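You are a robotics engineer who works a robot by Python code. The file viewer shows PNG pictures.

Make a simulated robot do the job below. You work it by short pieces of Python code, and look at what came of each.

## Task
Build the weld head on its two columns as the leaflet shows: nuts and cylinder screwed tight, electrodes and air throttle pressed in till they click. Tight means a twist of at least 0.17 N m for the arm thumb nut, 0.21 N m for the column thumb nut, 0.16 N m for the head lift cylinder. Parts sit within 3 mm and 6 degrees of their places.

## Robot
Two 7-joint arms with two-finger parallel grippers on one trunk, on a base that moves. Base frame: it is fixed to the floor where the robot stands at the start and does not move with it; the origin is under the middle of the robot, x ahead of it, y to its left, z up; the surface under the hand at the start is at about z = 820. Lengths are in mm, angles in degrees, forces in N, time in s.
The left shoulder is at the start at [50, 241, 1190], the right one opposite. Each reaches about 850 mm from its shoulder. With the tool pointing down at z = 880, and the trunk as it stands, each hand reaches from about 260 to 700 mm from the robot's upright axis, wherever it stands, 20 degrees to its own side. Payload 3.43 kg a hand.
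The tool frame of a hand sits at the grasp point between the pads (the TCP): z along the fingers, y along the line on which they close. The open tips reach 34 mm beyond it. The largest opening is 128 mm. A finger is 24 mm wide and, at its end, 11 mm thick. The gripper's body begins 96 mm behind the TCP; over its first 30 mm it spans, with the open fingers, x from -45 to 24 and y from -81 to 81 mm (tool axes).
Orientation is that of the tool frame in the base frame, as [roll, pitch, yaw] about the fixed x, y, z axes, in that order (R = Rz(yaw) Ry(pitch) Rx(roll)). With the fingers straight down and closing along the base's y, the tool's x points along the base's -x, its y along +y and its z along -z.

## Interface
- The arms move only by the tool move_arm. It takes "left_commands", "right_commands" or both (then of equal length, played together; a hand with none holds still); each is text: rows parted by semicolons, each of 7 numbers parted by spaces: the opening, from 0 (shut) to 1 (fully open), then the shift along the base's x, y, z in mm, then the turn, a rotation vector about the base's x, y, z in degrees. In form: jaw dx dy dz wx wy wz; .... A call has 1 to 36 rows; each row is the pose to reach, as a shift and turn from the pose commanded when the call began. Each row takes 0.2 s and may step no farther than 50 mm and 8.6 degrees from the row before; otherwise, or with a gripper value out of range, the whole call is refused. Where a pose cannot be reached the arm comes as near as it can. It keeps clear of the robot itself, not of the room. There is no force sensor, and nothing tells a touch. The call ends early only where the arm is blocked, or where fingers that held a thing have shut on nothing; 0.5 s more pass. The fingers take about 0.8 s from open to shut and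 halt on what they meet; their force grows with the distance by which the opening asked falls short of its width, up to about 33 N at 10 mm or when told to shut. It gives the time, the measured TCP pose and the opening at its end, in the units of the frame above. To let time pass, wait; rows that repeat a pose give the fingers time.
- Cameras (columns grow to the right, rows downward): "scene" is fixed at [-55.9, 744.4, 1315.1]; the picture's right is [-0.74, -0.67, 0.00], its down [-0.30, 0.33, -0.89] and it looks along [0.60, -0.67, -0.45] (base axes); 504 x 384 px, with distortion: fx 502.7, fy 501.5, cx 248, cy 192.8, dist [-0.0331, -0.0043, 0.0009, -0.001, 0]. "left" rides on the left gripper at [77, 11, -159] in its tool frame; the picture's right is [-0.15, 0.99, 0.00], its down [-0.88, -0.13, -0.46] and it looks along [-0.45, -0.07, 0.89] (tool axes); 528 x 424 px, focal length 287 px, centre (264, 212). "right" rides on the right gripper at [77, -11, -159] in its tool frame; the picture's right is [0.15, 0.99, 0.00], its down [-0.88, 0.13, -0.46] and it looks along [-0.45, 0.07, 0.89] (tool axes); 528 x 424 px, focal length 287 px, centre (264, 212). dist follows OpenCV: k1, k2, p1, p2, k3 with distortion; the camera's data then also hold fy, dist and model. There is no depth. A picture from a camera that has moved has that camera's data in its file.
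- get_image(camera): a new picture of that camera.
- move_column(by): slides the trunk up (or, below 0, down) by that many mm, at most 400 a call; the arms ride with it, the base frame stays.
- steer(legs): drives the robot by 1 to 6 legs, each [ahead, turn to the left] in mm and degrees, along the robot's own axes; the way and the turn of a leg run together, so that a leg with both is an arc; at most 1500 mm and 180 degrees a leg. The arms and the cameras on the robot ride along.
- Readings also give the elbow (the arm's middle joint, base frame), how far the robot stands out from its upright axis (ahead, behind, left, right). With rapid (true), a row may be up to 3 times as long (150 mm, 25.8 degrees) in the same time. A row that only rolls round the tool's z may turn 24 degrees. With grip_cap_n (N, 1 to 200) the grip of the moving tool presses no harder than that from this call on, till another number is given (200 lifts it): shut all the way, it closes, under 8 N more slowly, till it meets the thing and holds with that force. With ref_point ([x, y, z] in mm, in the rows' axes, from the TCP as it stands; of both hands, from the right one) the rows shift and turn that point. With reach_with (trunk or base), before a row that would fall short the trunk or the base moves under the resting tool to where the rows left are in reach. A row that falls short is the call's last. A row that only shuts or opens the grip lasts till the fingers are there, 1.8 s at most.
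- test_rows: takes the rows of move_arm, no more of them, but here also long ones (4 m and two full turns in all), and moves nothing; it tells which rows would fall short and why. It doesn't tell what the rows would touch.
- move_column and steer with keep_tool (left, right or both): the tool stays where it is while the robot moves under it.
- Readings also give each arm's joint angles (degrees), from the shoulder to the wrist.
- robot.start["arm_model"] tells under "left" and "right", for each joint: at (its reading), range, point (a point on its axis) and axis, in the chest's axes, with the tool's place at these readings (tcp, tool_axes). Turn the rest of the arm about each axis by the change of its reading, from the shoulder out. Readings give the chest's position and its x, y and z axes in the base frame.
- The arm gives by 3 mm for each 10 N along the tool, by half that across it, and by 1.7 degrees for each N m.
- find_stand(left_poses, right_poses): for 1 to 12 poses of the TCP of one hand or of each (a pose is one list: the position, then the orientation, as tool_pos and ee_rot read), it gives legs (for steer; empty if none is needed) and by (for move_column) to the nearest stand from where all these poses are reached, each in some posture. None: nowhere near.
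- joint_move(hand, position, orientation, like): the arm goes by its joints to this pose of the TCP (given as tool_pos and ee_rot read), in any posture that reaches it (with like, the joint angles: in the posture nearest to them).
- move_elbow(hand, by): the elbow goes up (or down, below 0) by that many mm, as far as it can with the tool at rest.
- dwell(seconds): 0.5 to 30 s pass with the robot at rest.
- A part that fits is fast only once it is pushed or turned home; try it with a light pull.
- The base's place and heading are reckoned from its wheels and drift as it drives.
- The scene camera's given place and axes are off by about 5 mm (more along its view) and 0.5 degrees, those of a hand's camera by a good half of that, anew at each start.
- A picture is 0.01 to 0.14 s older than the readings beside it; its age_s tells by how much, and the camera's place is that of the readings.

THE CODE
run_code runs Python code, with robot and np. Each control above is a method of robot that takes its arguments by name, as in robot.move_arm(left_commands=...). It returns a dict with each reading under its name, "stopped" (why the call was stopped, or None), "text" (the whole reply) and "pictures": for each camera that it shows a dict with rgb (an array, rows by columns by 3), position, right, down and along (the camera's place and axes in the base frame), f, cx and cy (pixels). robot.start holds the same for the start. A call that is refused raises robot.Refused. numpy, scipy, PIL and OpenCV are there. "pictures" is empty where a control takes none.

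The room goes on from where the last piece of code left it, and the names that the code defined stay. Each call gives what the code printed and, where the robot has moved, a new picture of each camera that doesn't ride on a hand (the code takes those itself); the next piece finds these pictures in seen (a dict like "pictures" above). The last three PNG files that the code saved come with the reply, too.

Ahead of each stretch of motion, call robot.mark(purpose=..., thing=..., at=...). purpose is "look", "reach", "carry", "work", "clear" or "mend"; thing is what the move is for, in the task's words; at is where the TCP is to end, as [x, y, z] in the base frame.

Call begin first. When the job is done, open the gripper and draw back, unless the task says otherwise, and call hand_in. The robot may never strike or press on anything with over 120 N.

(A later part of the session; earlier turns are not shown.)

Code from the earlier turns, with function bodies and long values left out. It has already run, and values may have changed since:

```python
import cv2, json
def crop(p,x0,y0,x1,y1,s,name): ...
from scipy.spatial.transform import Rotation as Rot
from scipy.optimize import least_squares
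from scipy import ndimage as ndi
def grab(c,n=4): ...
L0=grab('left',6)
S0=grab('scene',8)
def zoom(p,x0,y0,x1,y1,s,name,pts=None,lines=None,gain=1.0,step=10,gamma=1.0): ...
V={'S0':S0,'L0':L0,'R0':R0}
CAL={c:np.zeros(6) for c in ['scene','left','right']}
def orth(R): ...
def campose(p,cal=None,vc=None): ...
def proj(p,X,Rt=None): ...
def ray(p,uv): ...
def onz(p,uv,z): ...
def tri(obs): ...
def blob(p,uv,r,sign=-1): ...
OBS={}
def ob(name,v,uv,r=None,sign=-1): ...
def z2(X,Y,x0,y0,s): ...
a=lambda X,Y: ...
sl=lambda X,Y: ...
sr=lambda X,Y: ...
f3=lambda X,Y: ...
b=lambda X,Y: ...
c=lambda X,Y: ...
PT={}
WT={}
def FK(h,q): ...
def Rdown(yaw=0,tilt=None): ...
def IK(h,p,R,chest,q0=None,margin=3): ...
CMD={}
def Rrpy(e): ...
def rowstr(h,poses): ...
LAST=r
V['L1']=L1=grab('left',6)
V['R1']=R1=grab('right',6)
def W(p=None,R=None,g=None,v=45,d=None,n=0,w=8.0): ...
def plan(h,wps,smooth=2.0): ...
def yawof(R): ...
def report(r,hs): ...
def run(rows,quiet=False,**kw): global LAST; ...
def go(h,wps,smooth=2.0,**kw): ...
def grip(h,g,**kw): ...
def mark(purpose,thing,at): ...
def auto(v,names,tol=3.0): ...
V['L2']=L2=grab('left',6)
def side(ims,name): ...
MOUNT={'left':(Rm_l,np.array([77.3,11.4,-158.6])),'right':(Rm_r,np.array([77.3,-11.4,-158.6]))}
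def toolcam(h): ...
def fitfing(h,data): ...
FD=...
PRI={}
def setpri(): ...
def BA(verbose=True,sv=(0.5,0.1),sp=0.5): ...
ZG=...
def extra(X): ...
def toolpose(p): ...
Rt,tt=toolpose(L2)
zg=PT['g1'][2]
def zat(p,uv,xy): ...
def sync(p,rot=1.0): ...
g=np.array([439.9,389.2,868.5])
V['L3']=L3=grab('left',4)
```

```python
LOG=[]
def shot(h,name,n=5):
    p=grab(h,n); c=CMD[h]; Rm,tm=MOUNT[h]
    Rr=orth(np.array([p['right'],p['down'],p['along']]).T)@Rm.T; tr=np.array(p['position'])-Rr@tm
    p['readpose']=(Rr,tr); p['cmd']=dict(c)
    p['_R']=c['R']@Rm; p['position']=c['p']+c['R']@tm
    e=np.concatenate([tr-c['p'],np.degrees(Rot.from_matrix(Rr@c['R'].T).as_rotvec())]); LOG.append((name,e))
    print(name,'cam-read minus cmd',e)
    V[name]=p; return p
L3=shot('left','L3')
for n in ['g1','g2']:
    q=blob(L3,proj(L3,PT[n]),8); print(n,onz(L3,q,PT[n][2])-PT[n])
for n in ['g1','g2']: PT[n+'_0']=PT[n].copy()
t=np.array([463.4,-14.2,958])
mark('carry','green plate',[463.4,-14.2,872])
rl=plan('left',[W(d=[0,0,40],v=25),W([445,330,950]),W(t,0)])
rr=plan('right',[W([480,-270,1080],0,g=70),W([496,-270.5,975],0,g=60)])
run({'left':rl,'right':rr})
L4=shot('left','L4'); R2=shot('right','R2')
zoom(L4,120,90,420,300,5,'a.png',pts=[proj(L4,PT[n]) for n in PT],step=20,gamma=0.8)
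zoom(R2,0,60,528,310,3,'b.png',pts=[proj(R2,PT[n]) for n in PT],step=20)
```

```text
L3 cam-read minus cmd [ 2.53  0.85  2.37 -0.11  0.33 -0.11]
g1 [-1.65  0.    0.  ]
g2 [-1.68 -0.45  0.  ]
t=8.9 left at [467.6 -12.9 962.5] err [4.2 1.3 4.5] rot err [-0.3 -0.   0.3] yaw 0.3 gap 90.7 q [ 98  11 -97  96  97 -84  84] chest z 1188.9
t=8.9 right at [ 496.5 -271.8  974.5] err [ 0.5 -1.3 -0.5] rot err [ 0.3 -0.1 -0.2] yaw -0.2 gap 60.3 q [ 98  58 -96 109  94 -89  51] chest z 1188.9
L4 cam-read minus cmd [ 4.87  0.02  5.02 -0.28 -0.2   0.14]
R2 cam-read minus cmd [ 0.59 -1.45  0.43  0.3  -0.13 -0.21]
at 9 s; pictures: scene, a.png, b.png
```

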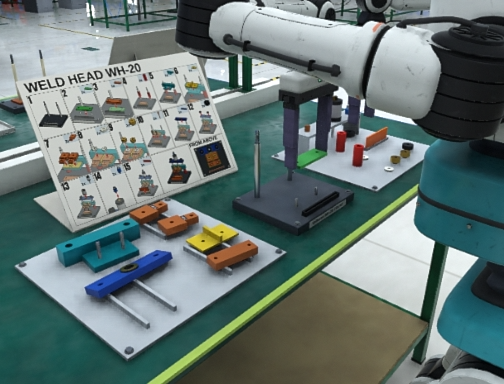

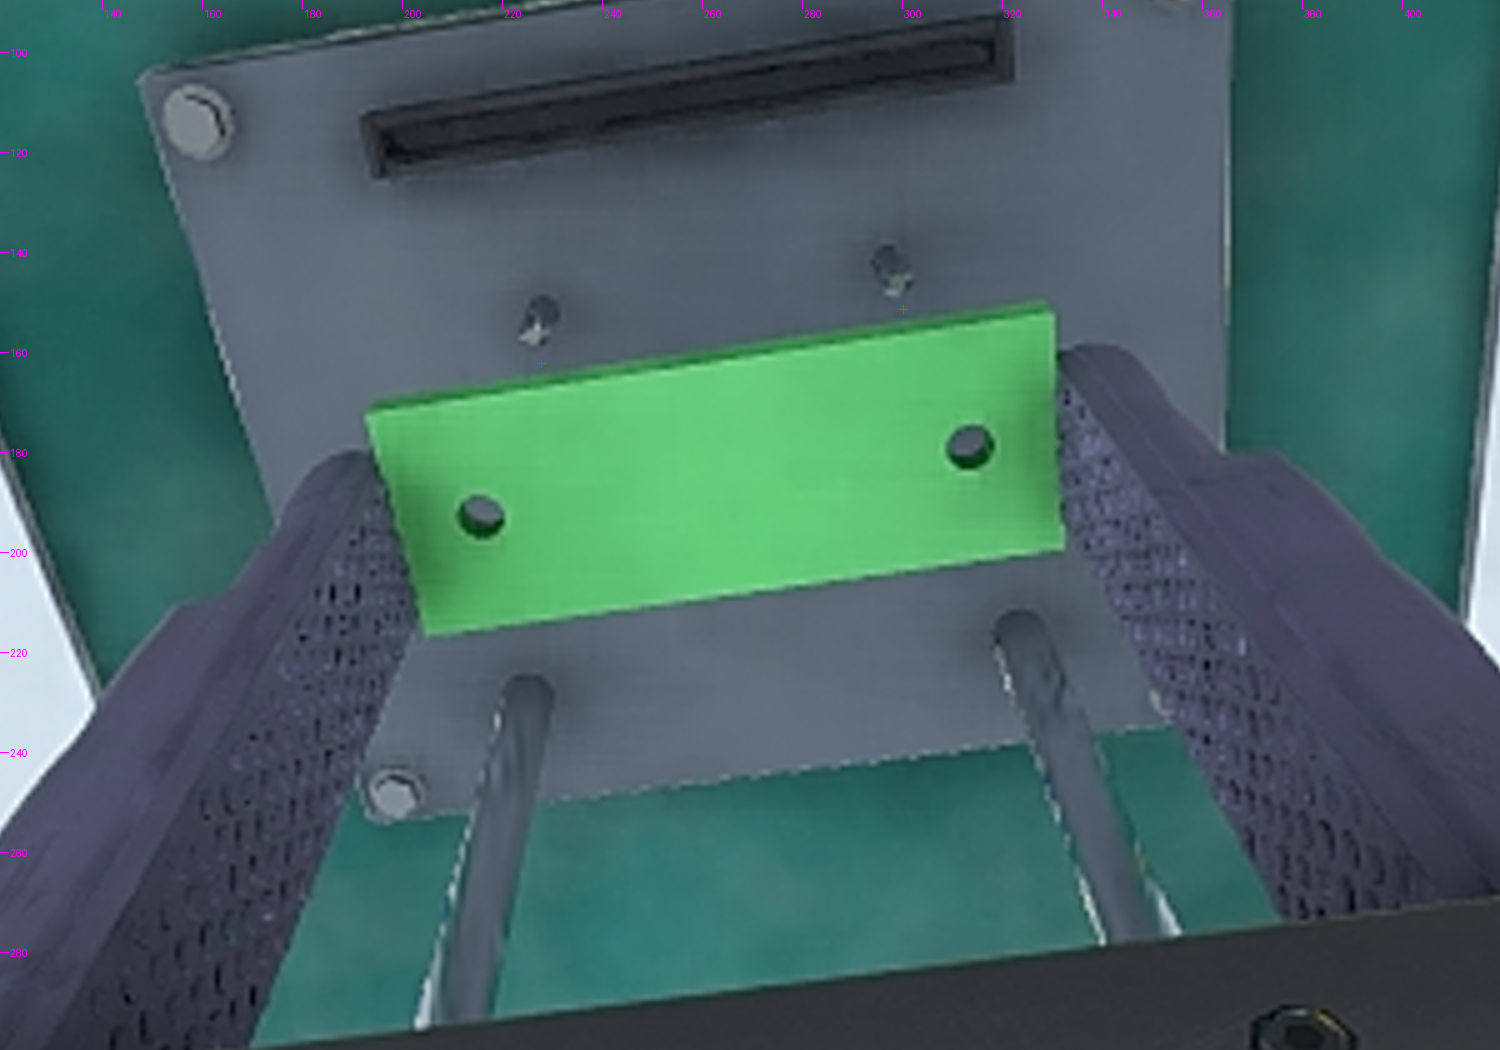

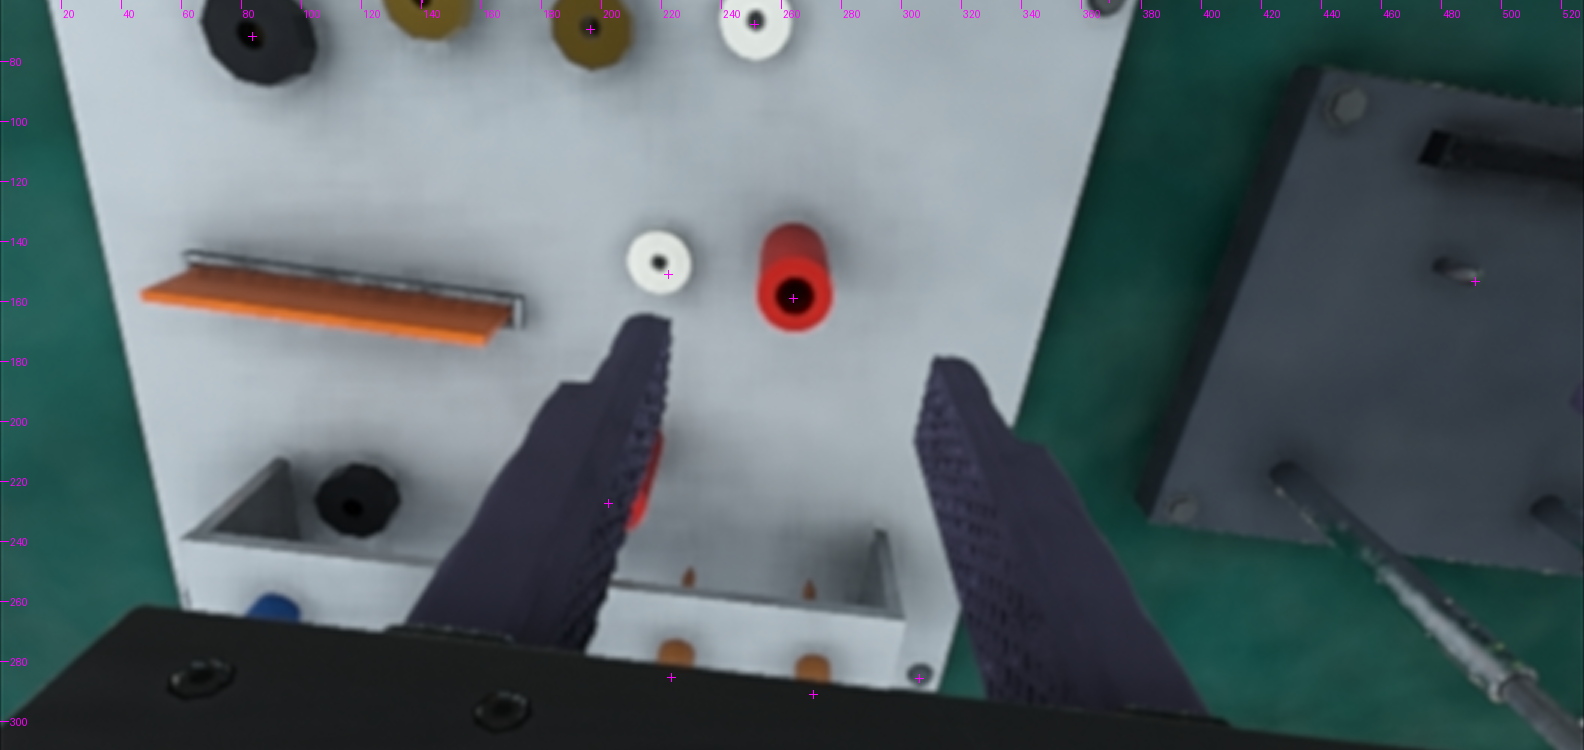

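```python
def useread(p):
    Rm,tm=MOUNT[p['cam']]; Rr,tr=p['readpose']; p['_R']=Rr@Rm; p['position']=tr+Rr@tm
for p in (L3,L4,R2): useread(p)
def intool(p,uv,axis,val):
    Rc,tc=toolcam(p['cam']); d=Rc@np.array([(uv[0]+.5-p['cx'])/p['f'],(uv[1]+.5-p['cy'])/p['f'],1]); return tc+d*(val-tc[axis])/d[axis]
a4=lambda X,Y:z2(X,Y,120,90,5)
for q in [(1058,352),(1100,345),(1130,352),(1180,400),(1222,455),(1280,455),(1400,560),(1500,660)]: print('finger',intool(L4,a4(*q),0,11.5),intool(L4,a4(*q),0,6))
b2=lambda X,Y:z2(X,Y,0,60,3); l1=lambda X,Y:z2(X,Y,0,40,4)
for n,o in {'fr':{'L4':a4(139,79),'S0':sr(868,755),'R2':b2(1322,68),'L0':b(75,243)},'br':{'L4':a4(368,824),'R2':b2(1152,521),'R0':c(76,721)},'fl':{'S0':sr(478,1008),'L0':b(927,108)},'bl':{'S0':sr(20,812),'L0':b(1095,770)},
  'sl_fr':{'L4':a4(361,116),'S0':sr(765,757)},'sl_bl':{'L4':a4(1014,81),'S0':sr(503,881)}}.items():
    X=tri(o); print(n,X,[np.round(np.linalg.norm(proj(V[v],X)-uv),1) for v,uv in o.items()])
print('base bottom',zat(S0,sr(478,1053),[399,76]))
for p,uvs in [(L4,[(300,125),(390,140),(400,230),(418,200),(250,260)]),(R2,[(480,190),(390,160),(350,240),(320,120)]),(L1,[(140,160),(210,130),(330,110),(250,45)])]:
    print([p['rgb'][v,u].tolist() for u,v in uvs])
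side([zoom(L4,217,143,237,165,24,None,step=5),zoom(L4,288,133,308,155,24,None,step=5),zoom(S0,288,182,322,210,19,None,step=5,gamma=0.7)],'a.png')
```

```text
finger [11.5  46.72 34.4 ] [ 6.   50.05 50.8 ]
finger [11.5  52.41 34.78] [ 6.   56.24 51.22]
finger [11.5  55.2  30.19] [ 6.   59.28 46.22]
finger [11.5  55.94 10.39] [ 6.   60.08 24.68]
finger [11.5  55.18 -7.6 ] [ 6.   59.26  5.12]
finger [11.5  60.59 -9.73] [ 6.   65.14  2.8 ]
finger [ 11.5   61.79 -36.48] [  6.    66.44 -26.3 ]
finger [ 11.5   61.66 -54.89] [  6.    66.31 -46.32]
fr [ 411.52 -114.41  833.58] [np.float64(0.8), np.float64(0.4), np.float64(1.4), np.float64(0.5)]
br [ 577.59 -113.8   838.28] [np.float64(0.5), np.float64(0.3), np.float64(0.4)]
fl [411.25  83.4  832.43] [np.float64(0.1), np.float64(0.1)]
bl [579.58  83.38 833.42] [np.float64(0.5), np.float64(0.5)]
sl_fr [423.05 -73.68 843.6 ] [np.float64(0.0), np.float64(0.0)]
sl_bl [433.61  42.78 846.1 ] [np.float64(0.2), np.float64(0.1)]
base bottom [409.98  83.8  819.1 ]
[[60, 71, 82], [28, 78, 73], [50, 53, 72], [197, 214, 228], [33, 97, 93]]
[[55, 63, 74], [23, 56, 51], [44, 44, 60], [168, 179, 186]]
[[80, 95, 110], [31, 79, 74], [194, 213, 226], [29, 86, 74]]
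at 9 s; pictures: a.png
```

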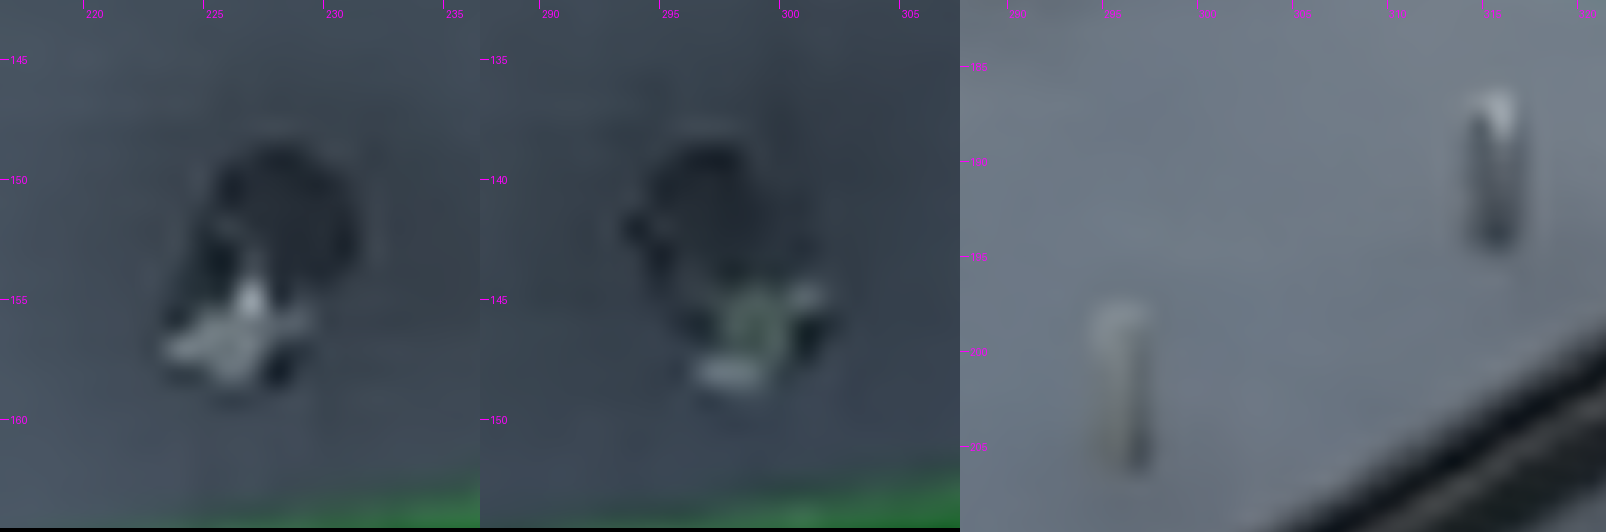

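```python
PAR=dict(psi=0.,TLin=145.3,TLout=485.1,TLf=389.4,TLb=709.6,TRin=-173.6,TRout=-513.6,TRf=389.8,TRb=690.,zT=822.,z0=820.,BL=85.,BR=-114.5,BF=410.,BB=580.,zB=836.,ch=1.5,YS=328.,SF=423.,SB=434.,SL=43.,SR=-73.,zS=845.)
def line3(name,Q,C):
    # -> axis along which it runs, lateral value, z, span, outward sign, kind
    if name[0]=='T':
        t=name[:2]; k=name[2:]; ys=sorted([Q[t+'in'],Q[t+'out']])
        if k in('in','out'): ax,span,sg=0,(Q[t+'f'],Q[t+'b']),(1 if Q[name]==ys[1] else -1)
        else: ax,span,sg=1,ys,(1 if k=='b' else -1)
        cand=[(Q[name],Q['zT'])]
    elif name[0]=='B':
        sg=1 if name in('BL','BB') else -1; ax=0 if name in('BL','BR') else 1
        span=(Q['BF'],Q['BB']) if ax==0 else (Q['BR'],Q['BL'])
        cand=[(Q[name],Q['z0']),(Q[name],Q['zB']-Q['ch']),(Q[name]-sg*Q['ch'],Q['zB'])]
    elif name[0]=='S':
        sg=1 if name in('SL','SB') else -1; ax=0 if name in('SL','SR') else 1
        span=(Q['SF']-2,Q['SB']+2) if ax==0 else (Q['SR'],Q['SL'])
        cand=[(Q[name],Q['zB']),(Q[name],Q['zS'])]
    else: ax,span,sg,cand=1,(-500,500),1,[(Q['YS'],Q['z0'])]
    v,z=max(cand,key=lambda c:sg*(c[0]-C[1-ax])/(C[2]-c[1]))
    A=np.zeros((3,3)); A[:,2]=z; A[:,1-ax]=[v,v,v+sg]; A[:,ax]=[span[0]+4,span[1]-4,span[0]+4]
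    s=np.radians(Q['psi']); dx=A[:,0]-500; dy=A[:,1]; A[:,0]-=s*dy; A[:,1]+=s*dx
    return A
LN=['TLin','TLout','TLf','TLb','TRin','TRout','TRf','TRb','BL','BR','BF','BB','YS','SF','SB','SL','SR']
def handmask(p,held=None):
    H,Wd=p['rgb'].shape[:2]; m=np.zeros((H,Wd),np.uint8)
    if p['cam']=='scene': return m
    Rt=toolcam(p['cam']); g=p.get('gap',128)/2
    def box(x,y,z):
        X=np.array([[a,b,c] for a in x for b in y for c in z],float); cv2.fillConvexPoly(m,cv2.convexHull(proj(p,X,Rt).round().astype(np.int32)),1)
    for s in(1,-1): box((-12,12),(s*g,s*(g+11)),(34,-8)); box((-12,12),(s*g,s*(g+17)),(-6,-100))
    box((-45,25),(-120,120),(-95,-110))
    for hb in (held or p.get('held') or []): box(*hb)
    return cv2.dilate(m,np.ones((7,7),np.uint8))
def findlines(p,rng=7,names=LN):
    Rt=campose(p); m=handmask(p); img=p['rgbf']; H,Wd=m.shape; out={}
    for n in names:
        A,B,O=line3(n,PAR,Rt[1]); X=A+np.linspace(0,1,int(np.linalg.norm(B-A)/1.0)+2)[:,None]*(B-A)
        X=X[(X-Rt[1])@Rt[0][:,2]>50]
        if len(X)<3: continue
        uv=proj(p,X,Rt); tg=proj(p,X+(B-A)*1e-3,Rt)-uv; tg/=np.linalg.norm(tg,axis=1)[:,None]
        nr=np.stack([-tg[:,1],tg[:,0]],1); nr*=np.sign(((proj(p,X+O-A,Rt)-uv)*nr).sum(1))[:,None]
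        s=np.arange(-rng-3,rng+3.01,0.25); Pp=uv[:,None]+s[None,:,None]*nr[:,None]
        ok=(Pp[...,0].min(1)>0)&(Pp[...,0].max(1)<Wd-1)&(Pp[...,1].min(1)>0)&(Pp[...,1].max(1)<H-1)
        if ok.sum()<5: continue
        Pp,uv,nr=Pp[ok],uv[ok],nr[ok]
        pr=np.stack([ndi.map_coordinates(img[...,k],[Pp[...,1],Pp[...,0]],order=1) for k in range(3)],-1)
        mk=m[Pp[...,1].round().astype(int),Pp[...,0].round().astype(int)]
        lum=pr.mean(2); ch=pr[...,1]-(pr[...,0]+pr[...,2])/2
        sig={'T':-lum,'B':ch,'Y':-lum,'S':lum}[n[0]]
        pts=[]
        for i in range(len(uv)):
            d=sig[i,16:-8]-sig[i,8:-16]; j=np.argmax(d-0.002*np.abs(s[12:-12])*d.max())+12
            if mk[i,j-12:j+13].any(): continue
            k0,k1=(6,10) if n[0]=='S' else (8,12)
            ci=pr[i,j-k1:j-k0+1].mean(0); co=pr[i,j+k0:j+k1+1].mean(0)
            mat=lambda c:(c[1]-c[0])/c.sum()>0.13 and 0.75<c[2]/c[1]<1.05 and c[1]<150
            gray=lambda c:abs(c[1]-(c[0]+c[2])/2)/c.sum()<0.035 and -0.01<(c[2]-c[0])/c.sum()<0.16
            good={'T':mat(co) and gray(ci) and ci.mean()>1.8*co.mean(),'B':mat(co) and gray(ci),'Y':mat(co) and ci[1]>1.8*co[1],'S':gray(co) and ci.mean()<0.72*co.mean() and co.mean()<130}[n[0]]
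            if not good: continue
            lo=sig[i,j-k1:j-k0+1].mean(); hi=sig[i,j+k0:j+k1+1].mean()
            if hi-lo<5: continue
            seg=(sig[i,j-6:j+7]-lo)/(hi-lo); e=s[j+6]+0.125-np.clip(seg,0,1).sum()*0.25
            pts.append((i,e))
        if len(pts)<(5 if n in('SL','SR') else 12): continue
        I=np.array([q[0] for q in pts]); E=np.array([q[1] for q in pts]); T=np.linalg.norm(uv[I]-uv[0],axis=1)
        best=None; rs=np.random.RandomState(0)
        for it in range(60):
            a_,b_=rs.choice(len(I),2,replace=False); k=np.clip((E[b_]-E[a_])/(T[b_]-T[a_]),-0.03,0.03)
            inl=np.abs(E-E[a_]-k*(T-T[a_]))<0.5
            if best is None or inl.sum()>best.sum(): best=inl
        if best.sum()<(5 if n in('SL','SR') else 12) or best.mean()<0.4: continue
        q=(uv[I]+E[:,None]*nr[I])[best]; L=np.ptp(T[best])
        parts=np.array_split(q,int(np.clip(min(L,len(q))//25,1,4)))
        out[n]=np.array([x.mean(0) for x in parts])
    return out
def lineres(p,Rt,lines,Q):
    res=[]
    for n,q in lines.items():
        A,B,O=(line3(n,Q,Rt[1])-Rt[1])@Rt[0]; N=np.cross(A,B); N*=np.sign(N@O)
        if 'dist' in p:
            K=np.array([[p['f'],0,p['cx']],[0,p['fy'],p['cy']],[0,0,1]]); xy=cv2.undistortPoints((q+.5).reshape(-1,1,2),K,np.array(p['dist']))[:,0]
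        else: xy=(q+.5-[p['cx'],p['cy']])/p['f']
        res.append((xy@N[:2]+N[2])/np.hypot(N[0],N[1])*p['f'])
    return np.concatenate(res) if res else np.zeros(0)
soft=lambda e:np.sign(e)*np.sqrt(8*(np.sqrt(1+e*e/4)-1))
def BA(verbose=True,sv=(0.8,0.15),sp=0.4):
    names=[n for n in OBS if len(OBS[n])>=2]
    allv=sorted({v for n in names for v in OBS[n]}|{v for v in V if V[v].get('lines')})
    views=[v for v in allv if V[v]['cam']!='scene']
    cams=['scene','left','right']; pk=list(PAR); P0=dict(PAR)
    x0=np.concatenate([np.concatenate([CAL[c] for c in cams])]+[V[v].get('vc',np.zeros(6)) for v in views]+[[PAR[k] for k in pk]]+[PT[n] if n in PT else tri(OBS[n]) for n in names])
    o1=18+6*len(views); o=o1+len(pk)
    idx={v:[i for i,n in enumerate(names) if v in OBS[n]] for v in allv}
    uvs={v:np.array([OBS[names[i]][v] for i in idx[v]]) for v in allv}
    ws={v:np.array([WT.get((names[i],v),WT.get(names[i],1.0)) for i in idx[v]])[:,None] for v in allv}
    def fv(x,v):
        X=x[o:].reshape(-1,3); Q=dict(zip(pk,x[o1:o])); p=V[v]; ci=cams.index(p['cam']); res=[]
        vc=x[18+6*views.index(v):24+6*views.index(v)] if v in views else np.zeros(6)
        Rt=campose(p,x[6*ci:6*ci+6],vc)
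        if v in views: res.append(vc/np.array([sv[0]]*3+[sv[1]]*3))
        if idx[v]: res.append(soft(((proj(p,X[idx[v]],Rt)-uvs[v])*ws[v]/0.15).ravel()))
        if p.get('lines'): res.append(soft(lineres(p,Rt,p['lines'],Q)/0.2))
        return np.concatenate(res)
    def fp(x):
        res=[]; X=x[o:].reshape(-1,3); Q=dict(zip(pk,x[o1:o]))
        for i,c in enumerate(cams):
            res.append(x[6*i:6*i+6]/(np.array([4,4,7,.4,.4,.4]) if c=='scene' else np.array([2,2,3.5,.25,.25,.25])))
            if c in PRI: res.append((x[6*i:6*i+3]-PRI[c])/np.array([sp,sp,2*sp]))
        res.append(np.array(extra(dict(zip(names,X))),float))
        res.append([(Q[k]-P0[k])/10 for k in pk]+[(Q['ch']-1.5)/0.7,(Q['zT']-Q['z0']-2)/0.5])
        return np.concatenate(res)
    def f(x): return np.concatenate([fp(x)]+[fv(x,v) for v in allv])
    def jac(x):
        Js=[]
        def num(fun,cols):
            r0=fun(x); J=np.zeros((len(r0),len(x)))
            for k in cols:
                y=x.copy(); y[k]+=1e-5; J[:,k]=(fun(y)-r0)/1e-5
            return J
        Js.append(num(fp,list(range(18))+list(range(o1,len(x)))))
        for v in allv:
            ci=cams.index(V[v]['cam']); cols=list(range(6*ci,6*ci+6))+list(range(o1,o))+[o+3*i+k for i in idx[v] for k in range(3)]
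            if v in views: cols+=list(range(18+6*views.index(v),24+6*views.index(v)))
            Js.append(num(lambda y:fv(y,v),cols))
        return np.vstack(Js)
    s=least_squares(f,x0,jac,x_scale='jac',max_nfev=15,ftol=1e-5); x=s.x
    sd=np.sqrt(np.diag(np.linalg.pinv(s.jac.T@s.jac)))
    for i,c in enumerate(cams): CAL[c]=x[6*i:6*i+6].copy(); print(c,CAL[c],'sd',sd[6*i:6*i+6])
    for i,k in enumerate(pk): PAR[k]=x[o1+i]
    if verbose: print({k:round(float(v),2) for k,v in PAR.items()})
    for i,v in enumerate(views): V[v]['vc']=x[18+6*i:24+6*i].copy()
    for v in allv:
        if verbose is True or (verbose and v in verbose):
            e=lineres(V[v],campose(V[v]),V[v].get('lines',{}),PAR)
            print(v,V[v].get('vc'),'lines',len(e),'rms %.2f max %.2f'%((np.sqrt(np.mean(e*e)),np.abs(e).max()) if len(e) else (0,0)))
    for i,n in enumerate(names):
        PT[n]=x[o+3*i:o+3*i+3].copy()
        if verbose is True or (verbose and n in verbose): print(n,PT[n],'%.1f'%max(float(np.linalg.norm(proj(V[v],PT[n])-uv)) for v,uv in OBS[n].items()),end=' | ')
    print()
L2['gap']=118.2; L3['gap']=L4['gap']=90.7; R2['gap']=60.3
L4['held']=[((-19,19),(-45,45),(28,36))]
auto('R2',['s1','w1','n1','n2','k1','TR1'])
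ob('w2','R2',b2(659,262),5); ob('k2','R2',b2(352,507),5)
ob('pR','L4',(226.2,156.5)); ob('pL','L4',(298.9,146.4)); ob('pL','S0',(295.9,197.8)); ob('pR','S0',(315.7,186.8)); OBS['pL'].pop('R0'); PT.pop('w2')
for v,p in V.items(): p['lines']=findlines(p); print(v,{k:len(q) for k,q in p['lines'].items()})
BA(False)
for v,p in V.items(): p['lines']=findlines(p,3)
BA()
```

```text
R2 {'s1': [-0.6, -0.1], 'w1': [-0.4, -0.6], 'n1': [-0.4, -0.4], 'n2': [-1.1, -0.3], 'k1': [-1.4, -0.6], 'TR1': [-1.5, -0.1]}
S0 {'TLin': 4, 'TLout': 4, 'TLf': 4, 'TLb': 2, 'TRin': 3, 'TRout': 3, 'TRf': 2, 'TRb': 1, 'BL': 2, 'BR': 2, 'BF': 1, 'BB': 2, 'YS': 4, 'SF': 1, 'SB': 1, 'SL': 1, 'SR': 1}
L0 {'TLin': 4, 'TLout': 3, 'TLf': 4, 'TLb': 4, 'TRin': 3, 'TRf': 2, 'TRb': 1, 'BL': 3, 'BR': 2, 'BF': 4, 'BB': 1, 'SF': 2, 'SB': 2, 'SL': 1, 'SR': 1}
R0 {'TLin': 4, 'TLout': 1, 'TLf': 4, 'TRin': 4, 'TRout': 4, 'TRf': 4, 'BL': 1, 'BR': 3, 'BF': 3, 'BB': 3, 'SF': 2, 'SB': 2, 'SL': 1, 'SR': 1}
L1 {'TLin': 4, 'TLout': 4, 'TLf': 4, 'TLb': 4, 'TRin': 4, 'TRf': 1, 'TRb': 2, 'BL': 3, 'BR': 3, 'BF': 4, 'BB': 2, 'SF': 2, 'SB': 2, 'SL': 1, 'SR': 1}
R1 {'TLin': 4, 'TLout': 1, 'TLf': 4, 'TLb': 1, 'TRin': 4, 'TRout': 4, 'TRf': 4, 'TRb': 2, 'BL': 1, 'BR': 3, 'BF': 3, 'BB': 3, 'SF': 2, 'SB': 2, 'SL': 1, 'SR': 1}
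L2 {'TLin': 4, 'TLout': 4, 'TLf': 4, 'BL': 1, 'YS': 1}
L3 {'TLin': 1, 'TLout': 2, 'TLf': 4}
L4 {'TLin': 1, 'TLf': 2, 'TRin': 1, 'TRf': 3, 'BL': 3, 'BR': 3, 'BF': 4, 'BB': 4, 'SF': 1, 'SB': 2, 'SL': 1, 'SR': 1}
R2 {'TRin': 4, 'TRout': 4, 'TRf': 4, 'BR': 4, 'BF': 2, 'BB': 4, 'SF': 1, 'SB': 1, 'SR': 1}
scene [ 1.36  2.12  0.14 -0.02 -0.04  0.36] sd [1.24 0.95 1.27 0.04 0.07 0.05]
left [-1.95  0.19  7.04  0.14  0.26  0.33] sd [0.37 0.37 0.62 0.09 0.08 0.09]
right [-1.7  -0.27  2.36  0.12  0.16  0.09] sd [0.37 0.37 0.63 0.09 0.09 0.1 ]

scene [ 0.52  1.86  0.78 -0.06  0.02  0.27] sd [1.23 0.95 1.27 0.04 0.07 0.05]
left [-2.    0.21  7.14  0.25  0.28  0.3 ] sd [0.37 0.37 0.62 0.09 0.08 0.09]
right [-1.65 -0.26  2.31  0.18  0.14  0.06] sd [0.37 0.37 0.63 0.09 0.09 0.1 ]
{'psi': -0.01, 'TLin': 144.8, 'TLout': 485.97, 'TLf': 389.34, 'TLb': 710.35, 'TRin': -174.92, 'TRout': -516.53, 'TRf': 389.01, 'TRb': 698.16, 'zT': 820.76, 'z0': 816.97, 'BL': 84.86, 'BR': -115.11, 'BF': 409.34, 'BB': 579.21, 'zB': 835.32, 'ch': 0.77, 'YS': 341.4, 'SF': 421.64, 'SB': 431.3, 'SL': 43.34, 'SR': -72.82, 'zS': 845.35}
L0 [ 0.43 -0.59  0.62  0.08 -0.07 -0.08] lines 41 rms 0.19 max 0.94
L1 [ 0.01  0.29  0.11  0.01 -0.09 -0.06] lines 45 rms 0.43 max 1.89
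L2 [ 0.69 -0.02 -0.89  0.1  -0.    0.07] lines 14 rms 0.08 max 0.23
L3 [-1.06 -0.78 -0.84 -0.    0.03  0.02] lines 7 rms 0.02 max 0.05
L4 [-0.4   0.4   0.14  0.02  0.12  0.02] lines 26 rms 0.34 max 0.98
R0 [ 0.51  0.32  1.13  0.04 -0.04  0.02] lines 41 rms 0.23 max 0.63
R1 [ 0.28 -0.11  0.57  0.01  0.23 -0.07] lines 45 rms 0.26 max 0.59
R2 [-0.42  0.49 -0.75 -0.09 -0.03  0.02] lines 25 rms 0.24 max 1.04
S0 None lines 39 rms 0.35 max 1.73
g1 [441.22 355.3  837.92] 0.1 | g2 [438.74 423.39 837.92] 0.1 | o1 [428.87 200.26 846.01] 0.2 | o2 [443.35 266.78 846.01] 0.1 | y1 [505.32 189.47 835.96] 0.2 | y2 [508.82 233.23 835.8 ] 0.1 | b1 [531.92 320.23 839.19] 0.2 | t1 [636.88 302.27 851.27] 0.1 | t2 [650.85 411.47 851.29] 0.1 | a1e [580.26 195.48 845.52] 0.2 | a1 [588.82 236.43 845.5 ] 0.1 | a2e [661.03 204.61 842.5 ] 0.8 | a2 [659.68 247.31 845.23] 0.1 | TL1 [399.08 155.22 822.96] 0.2 | TL2 [399.08 475.48 823.12] 0.1 | TL3 [699.51 154.82 822.89] 0.2 | TR1 [ 398.94 -184.79  822.58] 0.4 | TR2 [ 398.71 -505.07  823.34] 0.3 | TR3 [ 679.46 -185.02  822.99] 0.1 | b2 [529.79 430.59 841.63] 0.1 | cL [549.09  40.13 981.18] 0.2 | cR [549.31 -69.9  981.18] 0.1 | pL [463.78  19.   852.49] 1.0 | pR [463.35 -49.1  852.48] 0.6 | s1 [ 495.29 -271.3   871.63] 0.1 | s2 [ 577.13 -323.9   871.62] 0.1 | w1 [ 422.19 -294.06  826.11] 0.2 | n1 [ 430.84 -342.8   838.47] 0.2 | n2 [ 429.79 -393.41  838.45] 0.2 | k1 [ 447.84 -445.56  837.9 ] 0.1 | e1 [ 628.99 -244.24  898.03] 0.6 | e2 [ 628.28 -294.68  898.03] 0.6 | w2 [ 503.61 -318.24  826.1 ] 2.6 |
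at 9 s; pictures: none, as the robot has not moved
```

```python
LN=['TLin','TLout','TLf','TLb','TRin','TRout','TRf','BL','BR','BF','BB','SF','SB','SL','SR']
PAR.update(TRb=689.5,z0=819.)
for k in 'TBS':
    for cm in ['scene','left','right']: PAR['b'+k+cm[0]]=0.
_lr=lineres
def lineres(p,Rt,lines,Q):
    if not lines: return np.zeros(0)
    return _lr(p,Rt,lines,Q)-np.concatenate([[Q['b'+n[0]+p['cam'][0]]]*len(q) for n,q in lines.items()])
OBS['w2'].pop('R1'); OBS['a2e']['S0']=np.array(sl(752,71)); OBS['TR1'].pop('R2')
for v,p in V.items(): p['lines']=findlines(p,3,LN)
for v in ['S0']:
    for k in ['SF','SB','SL','SR']: V[v]['lines'].pop(k,None)
BA(False); setpri(); BA()
for v in ['L1','L4','R2','S0']:
    p=V[v]; print(v,{n:lineres(p,campose(p),{n:q},PAR).round(1).tolist() for n,q in p['lines'].items()})
def ring(p,uv,r,sig=None,dr=2.5,sign=1):
    # centre of an ellipse fitted to the strongest radial edge
    g=p['rgbf'].mean(2) if sig is None else sig; c=np.array(uv,float)
    for it in range(3):
        th=np.linspace(0,2*np.pi,48,endpoint=False); s=np.arange(max(r-dr,0.5),r+dr,0.1); D=np.stack([np.cos(th),np.sin(th)],1)
        f=lambda s:ndi.map_coordinates(g,[c[1]+D[:,1,None]*s,c[0]+D[:,0,None]*s],order=3)
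        d=sign*(f(s+0.6)-f(s-0.6)); q=c+D*s[d.argmax(1)][:,None]
        e=cv2.fitEllipse(q.astype(np.float32)); c=np.array(e[0])
    return c,e[1]
def pair(p,uv1,uv2,dist):
    # two points of one height in the tool frame, a known distance apart
    z0=30; A,B=intool(p,uv1,2,z0),intool(p,uv2,2,z0); tc=toolcam(p['cam'])[1]; k=dist/np.linalg.norm(A-B)
    return tc+(A-tc)*k,tc+(B-tc)*k
im=L4['rgbf']; sg=im[...,1]-im[...,2]*0.8
c1,e1=ring(L4,(215.8,192.7),4.8,sg); c2,e2=ring(L4,(313.6,178.8),4.8,sg); print(c1,e1,c2,e2)
A,B=pair(L4,c1,c2,68); print('in tool',A,B, pair(L3,blob(L3,c1,8),blob(L3,c2,8),68))
Rt,tt=toolpose(L4); print('tool',tt,np.degrees(Rot.from_matrix(Rt@Rdown(0).T).as_rotvec()),'holes',Rt@A+tt,Rt@B+tt)
print('pins',onz(L4,OBS['pR']['L4'],853),onz(L4,OBS['pL']['L4'],853),'feet',onz(L4,(228.4,151.8),PAR['zB']),onz(L4,(297,141.5),PAR['zB']))
```

```text
scene [ 1.3   1.91  1.54 -0.02 -0.04  0.28] sd [1.25 0.98 1.28 0.05 0.07 0.05]
left [-1.98  0.3   7.37  0.17  0.28  0.24] sd [0.37 0.37 0.62 0.09 0.08 0.09]
right [-1.64 -0.37  2.07  0.04  0.15 -0.01] sd [0.37 0.37 0.63 0.09 0.09 0.1 ]

left cam in tool [  73.98    9.24 -152.71   11.47] BA says [  74.      8.92 -152.17] res [-0.18 -0.01 -0.1   0.33 -0.08 -0.07 -0.06 -0.22 -0.04 -0.12  0.36  0.03  0.13  0.25 -0.02 -0.19]
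right cam in tool [  76.17  -12.91 -155.64   11.55] BA says [  76.45  -12.93 -156.59] res [-0.06 -0.29  0.15 -0.37 -0.34  0.2   0.26  0.48]
{'left': array([-1.65,  0.53,  6.88]), 'right': array([-1.66, -0.55,  3.04])}
scene [ 0.97  1.93  1.45 -0.02 -0.03  0.29] sd [1.25 0.98 1.28 0.05 0.07 0.05]
left [-1.75  0.43  7.39  0.17  0.27  0.25] sd [0.37 0.37 0.62 0.09 0.08 0.09]
right [-1.43 -0.4   2.07  0.03  0.15 -0.  ] sd [0.37 0.37 0.63 0.09 0.09 0.1 ]
{'psi': 0.04, 'TLin': 145.36, 'TLout': 485.43, 'TLf': 390.47, 'TLb': 710.48, 'TRin': -175.29, 'TRout': -515.58, 'TRf': 390.29, 'TRb': 689.5, 'zT': 821.43, 'z0': 817.99, 'BL': 84.79, 'BR': -114.41, 'BF': 410.44, 'BB': 579.51, 'zB': 835.53, 'ch': 0.35, 'YS': 341.4, 'SF': 423.59, 'SB': 431.13, 'SL': 42.55, 'SR': -71.49, 'zS': 845.04, 'bTs': 0.19, 'bTl': 0.13, 'bTr': 0.5, 'bBs': 0.25, 'bBl': 0.12, 'bBr': 0.46, 'bSs': -0.0, 'bSl': 0.83, 'bSr': 0.68}
L0 [ 0.12 -0.23  0.6   0.05 -0.08 -0.07] lines 36 rms 0.10 max 0.37
L1 [ 0.29  0.42  0.19  0.01  0.   -0.07] lines 39 rms 0.11 max 0.42
L2 [ 0.65 -0.3  -0.92  0.1  -0.04  0.05] lines 14 rms 0.07 max 0.13
L3 [-0.89 -1.03 -0.89 -0.02  0.02  0.03] lines 7 rms 0.02 max 0.05
L4 [-0.12  0.46  0.08  0.06  0.1   0.06] lines 26 rms 0.18 max 0.46
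R0 [ 0.35  0.31  0.98  0.01 -0.04  0.01] lines 36 rms 0.12 max 0.39
R1 [-0.47  0.27  0.5  -0.05  0.13 -0.07] lines 38 rms 0.15 max 0.64
R2 [ 0.1   0.1  -0.47  0.01 -0.03  0.05] lines 25 rms 0.14 max 0.44
S0 None lines 28 rms 0.17 max 0.74
g1 [441.7  355.21 838.41] 0.1 | g2 [439.19 423.18 838.41] 0.1 | o1 [429.47 200.33 846.4 ] 0.2 | o2 [443.88 266.79 846.41] 0.1 | y1 [505.84 189.61 836.55] 0.2 | y2 [509.29 233.3  836.43] 0.2 | b1 [532.27 320.24 839.84] 0.2 | t1 [637.02 302.41 852.21] 0.1 | t2 [650.85 411.53 852.23] 0.1 | a1e [580.62 195.68 846.33] 0.2 | a1 [589.14 236.6  846.31] 0.1 | a2e [660.13 205.23 846.13] 0.0 | a2 [659.89 247.49 846.07] 0.1 | TL1 [399.72 155.22 823.56] 0.2 | TL2 [399.6  475.15 823.55] 0.1 | TL3 [700.12 155.08 823.58] 0.2 | TR1 [ 399.7 -184.1  823.8] 0.3 | TR2 [ 399.99 -504.96  823.87] 0.2 | TR3 [ 680.57 -184.83  823.62] 0.1 | b2 [530.07 430.41 842.25] 0.1 | cL [549.52  40.51 981.76] 0.2 | cR [549.82 -69.59 981.76] 0.1 | pL [464.53  19.15 853.06] 1.0 | pR [464.18 -48.81 853.06] 0.6 | s1 [ 496.27 -271.24  872.18] 0.1 | s2 [ 578.29 -323.87  872.18] 0.1 | w1 [ 423.27 -293.99  826.68] 0.2 | n1 [ 431.96 -342.77  838.83] 0.1 | n2 [ 430.98 -393.37  838.8 ] 0.2 | k1 [ 449.11 -445.49  838.28] 0.1 | e1 [ 629.95 -244.01  898.78] 0.5 | e2 [ 629.32 -294.47  898.78] 0.5 | 
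L1 {'TLin': [-0.1, -0.1, -0.0, 0.0], 'TLout': [0.0, -0.0, -0.0, -0.0], 'TLf': [0.1, 0.1, 0.1, 0.0], 'TLb': [0.0, -0.0, -0.0, -0.1], 'TRin': [-0.0, 0.0, -0.0, 0.0], 'TRf': [0.2], 'BL': [0.0, -0.1, 0.1], 'BR': [0.1, 0.1, 0.2], 'BF': [0.1, 0.1, 0.0, -0.2], 'BB': [0.2, 0.2], 'SF': [0.1, -0.0], 'SB': [0.4, 0.1], 'SL': [-0.1], 'SR': [0.1]}
L4 {'TLin': [-0.0], 'TLf': [-0.1, -0.1, -0.1], 'TRin': [-0.0], 'TRf': [-0.0, -0.1, -0.1], 'BL': [0.0, -0.0, -0.0], 'BR': [-0.0, 0.1, 0.2], 'BF': [-0.3, -0.1, 0.0, -0.1], 'BB': [-0.1, -0.1, -0.1, -0.0], 'SF': [0.4], 'SB': [-0.3, -0.4], 'SL': [0.5]}
R2 {'TRin': [-0.0, 0.0, 0.0, -0.0], 'TRout': [0.0, -0.0, -0.0, -0.0], 'TRf': [0.0, 0.0, 0.1, 0.1], 'BR': [0.1, 0.0, -0.1, -0.1], 'BF': [-0.1, 0.4], 'BB': [-0.2, 0.1, 0.1, -0.0], 'SF': [-0.4], 'SB': [0.1], 'SR': [0.1]}
S0 {'TLin': [0.1, -0.0, -0.0, -0.0], 'TLout': [-0.1, -0.1, -0.1, 0.0], 'TLf': [0.1, 0.0, -0.0, -0.0], 'TLb': [0.1, 0.1], 'TRin': [0.0, -0.0, 0.0], 'TRout': [-0.1, -0.1], 'TRf': [0.0, 0.0], 'BL': [0.2, 0.2], 'BR': [-0.2, -0.1], 'BF': [0.7], 'BB': [-0.3, -0.2]}
[215.75 192.89] (8.437063217163086, 9.35208797454834) [313.58 178.95] (8.76158332824707, 9.656625747680664)
in tool [  0.75 -34.16  31.83] [ 0.84 33.84 31.83] (array([  1.07, -34.12,  31.04]), array([ 1.13, 33.88, 31.04]))
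tool [468.16 -13.73 963.12] [-0.22 -0.1   0.2 ] holes [467.58 -48.01 931.42] [467.26  19.99 931.15]
pins [464.29 -48.97 853.  ] [464.64  19.02 853.  ] feet [464.63 -48.84 835.53] [464.29  19.16 835.53]
at 9 s; pictures: none, as the robot has not moved
```

```python
HELD={'left':None,'right':None}
def loc(p,pts=(),rng=6,quiet=False):
    for rg in (rng,3):
        p['lines']=findlines(p,rg,LN)
        def f(vc):
            Rt=campose(p,None,vc); r=[vc/np.array([.8]*3+[.12]*3),soft(lineres(p,Rt,p['lines'],PAR)/0.2)]
            for X,uv in pts: r.append(soft((proj(p,X,Rt)-uv)/0.2))
            return np.concatenate(r)
        s=least_squares(f,p.get('vc',np.zeros(6))); p['vc']=s.x
    e=lineres(p,campose(p),p['lines'],PAR); sd=np.sqrt(np.diag(np.linalg.inv(s.jac.T@s.jac)))
    Rt,tt=toolpose(p); c=p['cmd']
    if not quiet: print(' loc',list(p['lines']),'rms %.2f'%(np.sqrt(np.mean(e*e)) if len(e) else 0),'sd',sd[:3],'vc',p['vc'],'\n tool',tt,'-cmd',tt-c['p'],np.degrees(Rot.from_matrix(Rt@c['R'].T).as_rotvec()))
    return Rt,tt
NV=[10]
def look(h,n=5,dosync=True,rot=0.6):
    name=h[0].upper()+str(NV[0]); NV[0]+=1
    p=grab(h,n); p['cmd']=dict(CMD[h]); p['gap']=LAST[h+'_finger_gap']; p['held']=HELD[h]; p['name']=name; V[name]=p
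    print(name,end=''); Rt,tt=loc(p)
    if dosync:
        w=Rot.from_matrix(Rt@CMD[h]['R'].T).as_rotvec()
        CMD[h]=dict(p=tt,R=Rot.from_rotvec(w*rot).as_matrix()@CMD[h]['R'],g=CMD[h]['g'])
    return p
HELD['left']=L4['held']
sync(L4,0.8)
Ag,Bg=np.array([0.85,-34.15,31.6]),np.array([0.93,33.85,31.6])
go('left',[W([465.35,-14.75,895],0,v=30)])
p=look('left')
Rt,tt=toolpose(p); print('holes',Rt@Ag+tt,Rt@Bg+tt)
S=grab('scene',4)
side([zoom(p,110,80,420,300,3,None,step=20,gamma=0.8),zoom(S,270,160,350,230,9,None,gamma=0.8)],'a.png')
```

```text
sync left dp [4.76 0.47 5.12] dw [-0.22 -0.1   0.2 ]
t=10.4 left at [463.7 -13.7 891.5] err [-1.65  1.05 -3.5 ] rot err [-0.1 -0.  -0. ] yaw -0.0 gap 90.7 q [  90   10 -102   96   90  -78   85] chest z 1188.9
L10 loc ['TLf', 'TRf', 'BL', 'BR', 'BF', 'SF', 'SB', 'SR'] rms 0.66 sd [0.12 0.2  0.15] vc [ 1.68 -0.29  0.13 -0.14  0.02  0.07] 
 tool [463.6  -14.21 892.05] -cmd [-1.75  0.54 -2.95] [-0.31  0.11 -0.1 ]
holes [462.63 -48.53 860.64] [462.67  19.47 860.27]
at 10 s; pictures: scene, a.png
```

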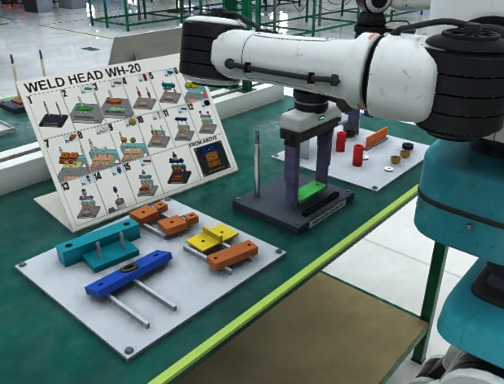

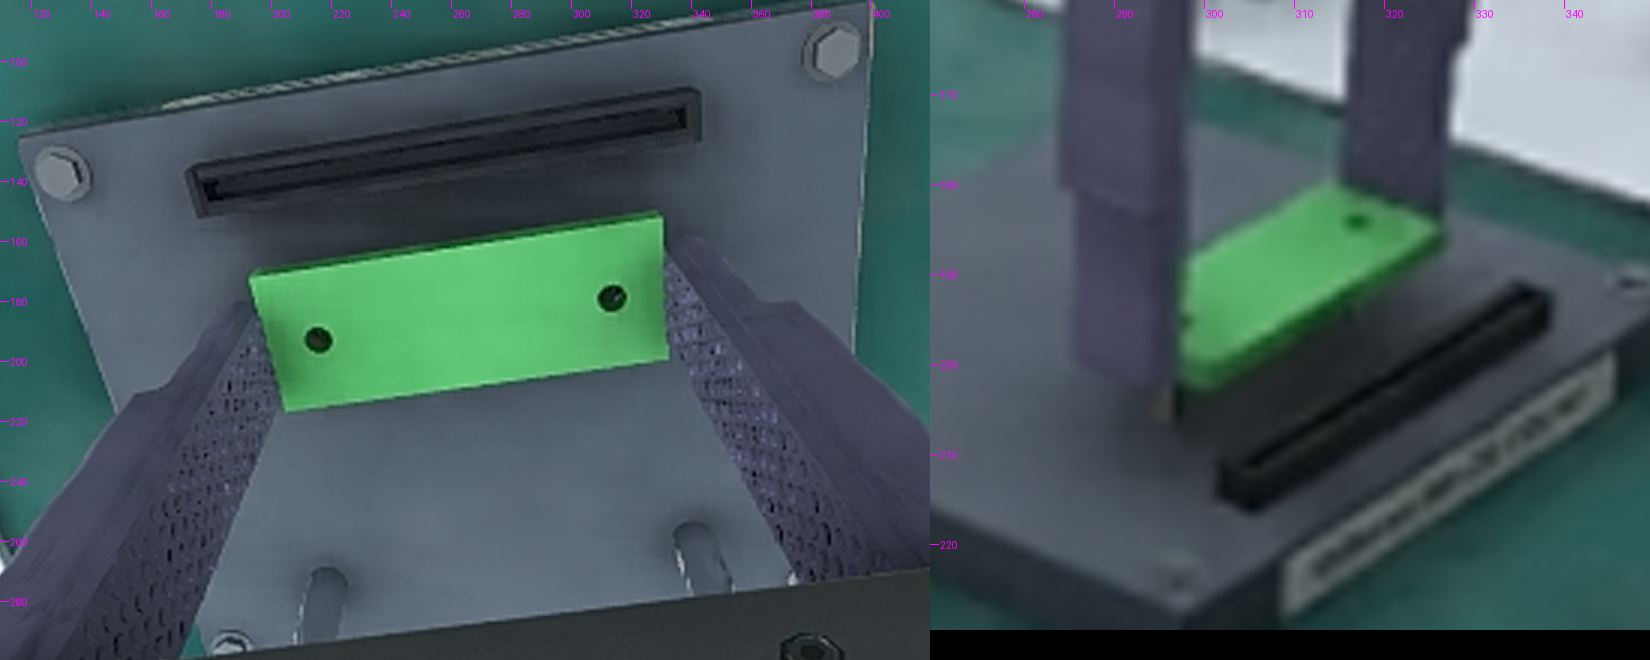

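```python
L10=p
print({n:lineres(p,campose(p),{n:q},PAR).round(1).tolist() for n,q in p['lines'].items()})
def circ(p,X,rad,sig=None,dr=2.0,sign=1,arc=None,fitr=True,its=3):
    # fit a horizontal circle at height X[2] to the strongest radial edges; returns centre, radius, rms
    g=p['rgbf'].mean(2) if sig is None else sig; X=np.array(X,float); Rt=campose(p); m=handmask(p,held=[((0,0.1),(0,0.1),(-100,-99))]); m=cv2.erode(m,np.ones((5,5),np.uint8))
    th=np.radians(np.linspace(0,360,48,endpoint=False) if arc is None else np.linspace(arc[0],arc[1],36)); D=np.stack([np.cos(th),np.sin(th),0*th],1)
    gs=ndi.spline_filter(g.astype(float))
    for it in range(its):
        uv=proj(p,X+rad*D,Rt); J=(proj(p,X+(rad+1)*D,Rt)-uv); k=np.linalg.norm(J,axis=1); nr=J/k[:,None]
        s=np.arange(-dr,dr+.01,0.1) if it==0 else np.arange(-1.5,1.51,0.1)
        f=lambda s:ndi.map_coordinates(gs,[uv[:,1,None]+nr[:,1,None]*s,uv[:,0,None]+nr[:,0,None]*s],order=3,prefilter=False)
        d=f(s+0.6)-f(s-0.6); d=np.abs(d) if sign==0 else sign*d; e=s[d.argmax(1)]/k; w=np.clip(d.max(1)/max(np.median(d.max(1)),1e-3),0,1)
        w*=1-m[np.clip(uv[:,1].round().astype(int),0,m.shape[0]-1),np.clip(uv[:,0].round().astype(int),0,m.shape[1]-1)]
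        sol=least_squares(lambda x:np.r_[w*(D[:,:2]@x[:2]+x[2]-e),x[2]*(0.01 if fitr else 100)],np.zeros(3),loss='soft_l1',f_scale=0.2)
        X[:2]+=sol.x[:2]; rad+=sol.x[2]
    return X,rad,np.sqrt(np.mean(sol.fun**2))
BOLT={'Bfl':[420,75,836.5],'Bfr':[420,-105,836.5],'Bbl':[570,75,836.5],'Bbr':[570,-105,836.5]}
for v,ns in {'L0':['Bfl','Bfr','Bbl'],'L1':['Bfl','Bfr','Bbl'],'L4':['Bfl','Bfr','Bbr'],'L10':['Bfl','Bfr'],'R2':['Bfr','Bbr']}.items():
    for n in ns: print(v,n,*[np.round(x,2) for x in circ(V[v],BOLT[n],6,sign=-1,dr=3)])
ims=[]
for n in ['Bfr','Bfl']:
    u,v=proj(p,BOLT[n]); ims.append(zoom(p,u-18,v-18,u+18,v+18,10,None,pts=[(u,v)]))
for uv in (c1,c2): ims.append(zoom(p,uv[0]-9,uv[1]-9,uv[0]+9,uv[1]+9,20,None,gamma=0.5,pts=[proj(p,[464.45,y,853]) for y in(-48.9,19.1)]))
side(ims,'a.png')
```

```text
{'TLf': [-0.9], 'TRf': [-0.7], 'BL': [0.3, 0.0, -0.0], 'BR': [-0.1, -0.1], 'BF': [0.3, 0.4, 0.3], 'SF': [-0.3, -0.4, -0.3, -0.3], 'SB': [-0.8, -0.8, -0.9], 'SR': [1.9]}
L0 Bfl [418.19  76.9  836.5 ] 8.23 0.95
L0 Bfr [ 421.15 -107.87  836.5 ] 4.82 0.86
L0 Bbl [570.82  74.83 836.5 ] 6.65 1.51
L1 Bfl [419.48  75.42 836.5 ] 6.77 1.09
L1 Bfr [ 420.88 -108.63  836.5 ] 5.49 1.11
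L1 Bbl [572.03  74.35 836.5 ] 5.41 0.96
L4 Bfl [420.59  76.35 836.5 ] 4.68 0.25
L4 Bfr [ 420.57 -106.74  836.5 ] 4.98 0.46
L4 Bbr [ 572.7  -106.42  836.5 ] 4.81 0.47
L10 Bfl [420.24  75.65 836.5 ] 6.12 0.34
L10 Bfr [ 420.87 -105.27  836.5 ] 6.47 0.11
R2 Bfr [ 419.96 -102.45  836.5 ] 4.65 0.19
R2 Bbr [ 572.71 -102.3   836.5 ] 4.59 0.24
at 10 s; pictures: a.png
```

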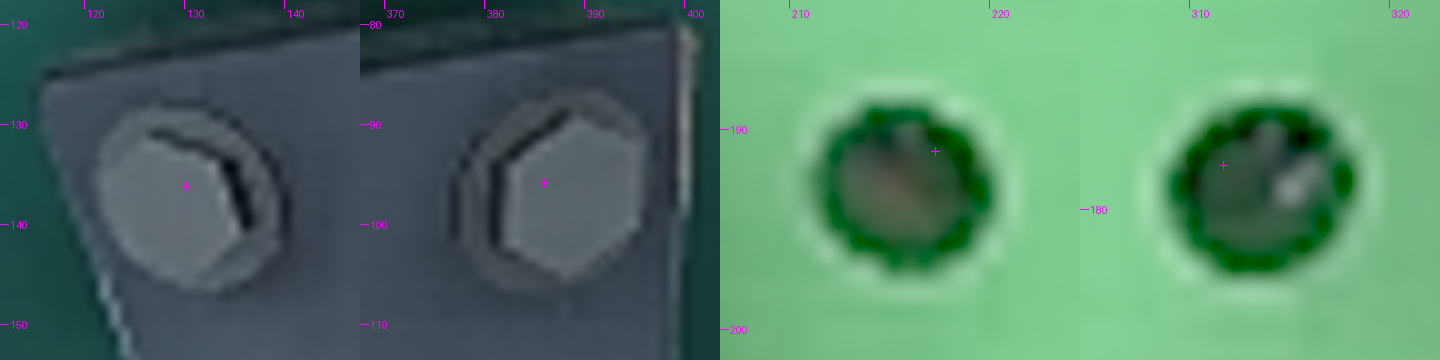

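```python
_fl=findlines
def findlines(p,rng=7,names=None):
    out=_fl(p,rng,names or LN); Rt=campose(p); g=p['rgbf'].mean(2)
    for n in list(out):
        if n[0]=='S':   # sharpen: peak of the gradient, averaged along the edge
            A,B,O=line3(n,PAR,Rt[1]); a_,b_,o_=proj(p,np.array([A,B,O]),Rt); tg=(b_-a_)/np.linalg.norm(b_-a_); nr=np.array([-tg[1],tg[0]]); nr*=np.sign((o_-a_)@nr)
            Lh=1.5 if n in('SL','SR') else 8; s=np.arange(-2.5,2.51,0.1); qs=[]
            for q in out[n]:
                f=lambda s:ndi.map_coordinates(g,(q+np.linspace(-Lh,Lh,15)[:,None,None]*tg+s[None,:,None]*nr)[...,::-1].transpose(2,0,1),order=1).mean(0)
                d=f(s+0.7)-f(s-0.7); w=np.clip(d-0.6*d.max(),0,None); qs.append(q+nr*(w@s)/w.sum())
            out[n]=np.array(qs)
    return out
for v,q in V.items():
    if v!='S0': q['lines']=findlines(q,3)
BA(['L4','L10','pL','pR','cL','cR'])
print({n:lineres(p,campose(p),{n:q},PAR).round(1).tolist() for n,q in p['lines'].items()})
pins=np.mean([onz(L4,OBS['pR']['L4'],853),onz(L4,OBS['pL']['L4'],853),onz(L4,(228.4,151.8),PAR['zB']),onz(L4,(297,141.5),PAR['zB'])],0); print(pins)
Ag,Bg=intool(L4,c1,2,31.6),intool(L4,c2,2,31.6); print(Ag,Bg)
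sync(p,0.5)
tgt=pins-Rdown(0)@(Ag+Bg)/2; tgt[2]=CMD['left']['p'][2]-1; print(CMD['left']['p'],tgt)
go('left',[W(tgt,0,n=1)],smooth=1)
p=look('left'); Rt,tt=toolpose(p); print('holes',Rt@Ag+tt,Rt@Bg+tt)
```

```text
scene [ 0.65  1.74  1.59 -0.03 -0.    0.29] sd [1.22 0.97 1.24 0.05 0.07 0.05]
left [-1.71  0.49  7.42  0.15  0.24  0.25] sd [0.36 0.37 0.62 0.08 0.08 0.09]
right [-1.45 -0.48  2.02  0.04  0.15  0.02] sd [0.37 0.37 0.63 0.09 0.09 0.1 ]
{'psi': 0.02, 'TLin': 145.43, 'TLout': 485.21, 'TLf': 390.4, 'TLb': 710.05, 'TRin': -175.4, 'TRout': -515.31, 'TRf': 390.15, 'TRb': 689.5, 'zT': 821.52, 'z0': 817.94, 'BL': 84.91, 'BR': -114.47, 'BF': 410.07, 'BB': 579.36, 'zB': 836.83, 'ch': 1.48, 'YS': 341.4, 'SF': 423.34, 'SB': 430.86, 'SL': 42.9, 'SR': -72.6, 'zS': 844.91, 'bTs': 0.22, 'bTl': 0.2, 'bTr': 0.56, 'bBs': 0.08, 'bBl': 0.01, 'bBr': 0.36, 'bSs': -0.0, 'bSl': 0.6, 'bSr': 0.64}
L10 [ 1.45 -0.07  0.28 -0.16  0.1   0.06] lines 18 rms 0.37 max 0.81
L4 [-0.92  0.64 -0.    0.06 -0.05  0.03] lines 26 rms 0.47 max 2.11
cL [549.38  40.4  981.78] 0.2 | cR [549.6  -69.68 981.78] 0.1 | pL [464.13  19.2  853.21] 0.9 | pR [463.76 -48.72 853.21] 0.5 | 
{'TLf': [-0.8], 'TRf': [-0.7], 'BL': [0.3, 0.0, -0.1], 'BR': [-0.1, -0.1], 'BF': [0.1, 0.2, 0.1], 'SF': [-0.1, -0.1, -0.0, -0.1], 'SB': [-0.6, -0.2, -0.6], 'SR': [0.7]}
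[463.92 -14.84 844.91]
[  0.71 -34.21  31.6 ] [ 0.8  33.72 31.6 ]
sync left dp [-0.22  0.22  0.15] dw [-0.15  0.12 -0.05]
[463.38 -13.99 892.2 ] [464.68 -14.59 891.2 ]
t=11.0 left at [464.7 -14.7 891.3] err [ 0.02 -0.11  0.1 ] rot err [-0.1  0.1 -0.1] yaw -0.1 gap 90.7 q [  90   10 -102   95   90  -78   85] chest z 1188.9
L11 loc ['TLf', 'TRf', 'BL', 'BR', 'BF', 'SF', 'SB', 'SR'] rms 0.41 sd [0.11 0.19 0.15] vc [-0.18  0.48 -0.58 -0.1   0.08 -0.02] 
 tool [464.84 -14.33 891.17] -cmd [ 0.16  0.27 -0.03] [-0.23  0.14 -0.14]
holes [463.96 -48.66 859.71] [464.04  19.27 859.44]
at 11 s; pictures: scene
```

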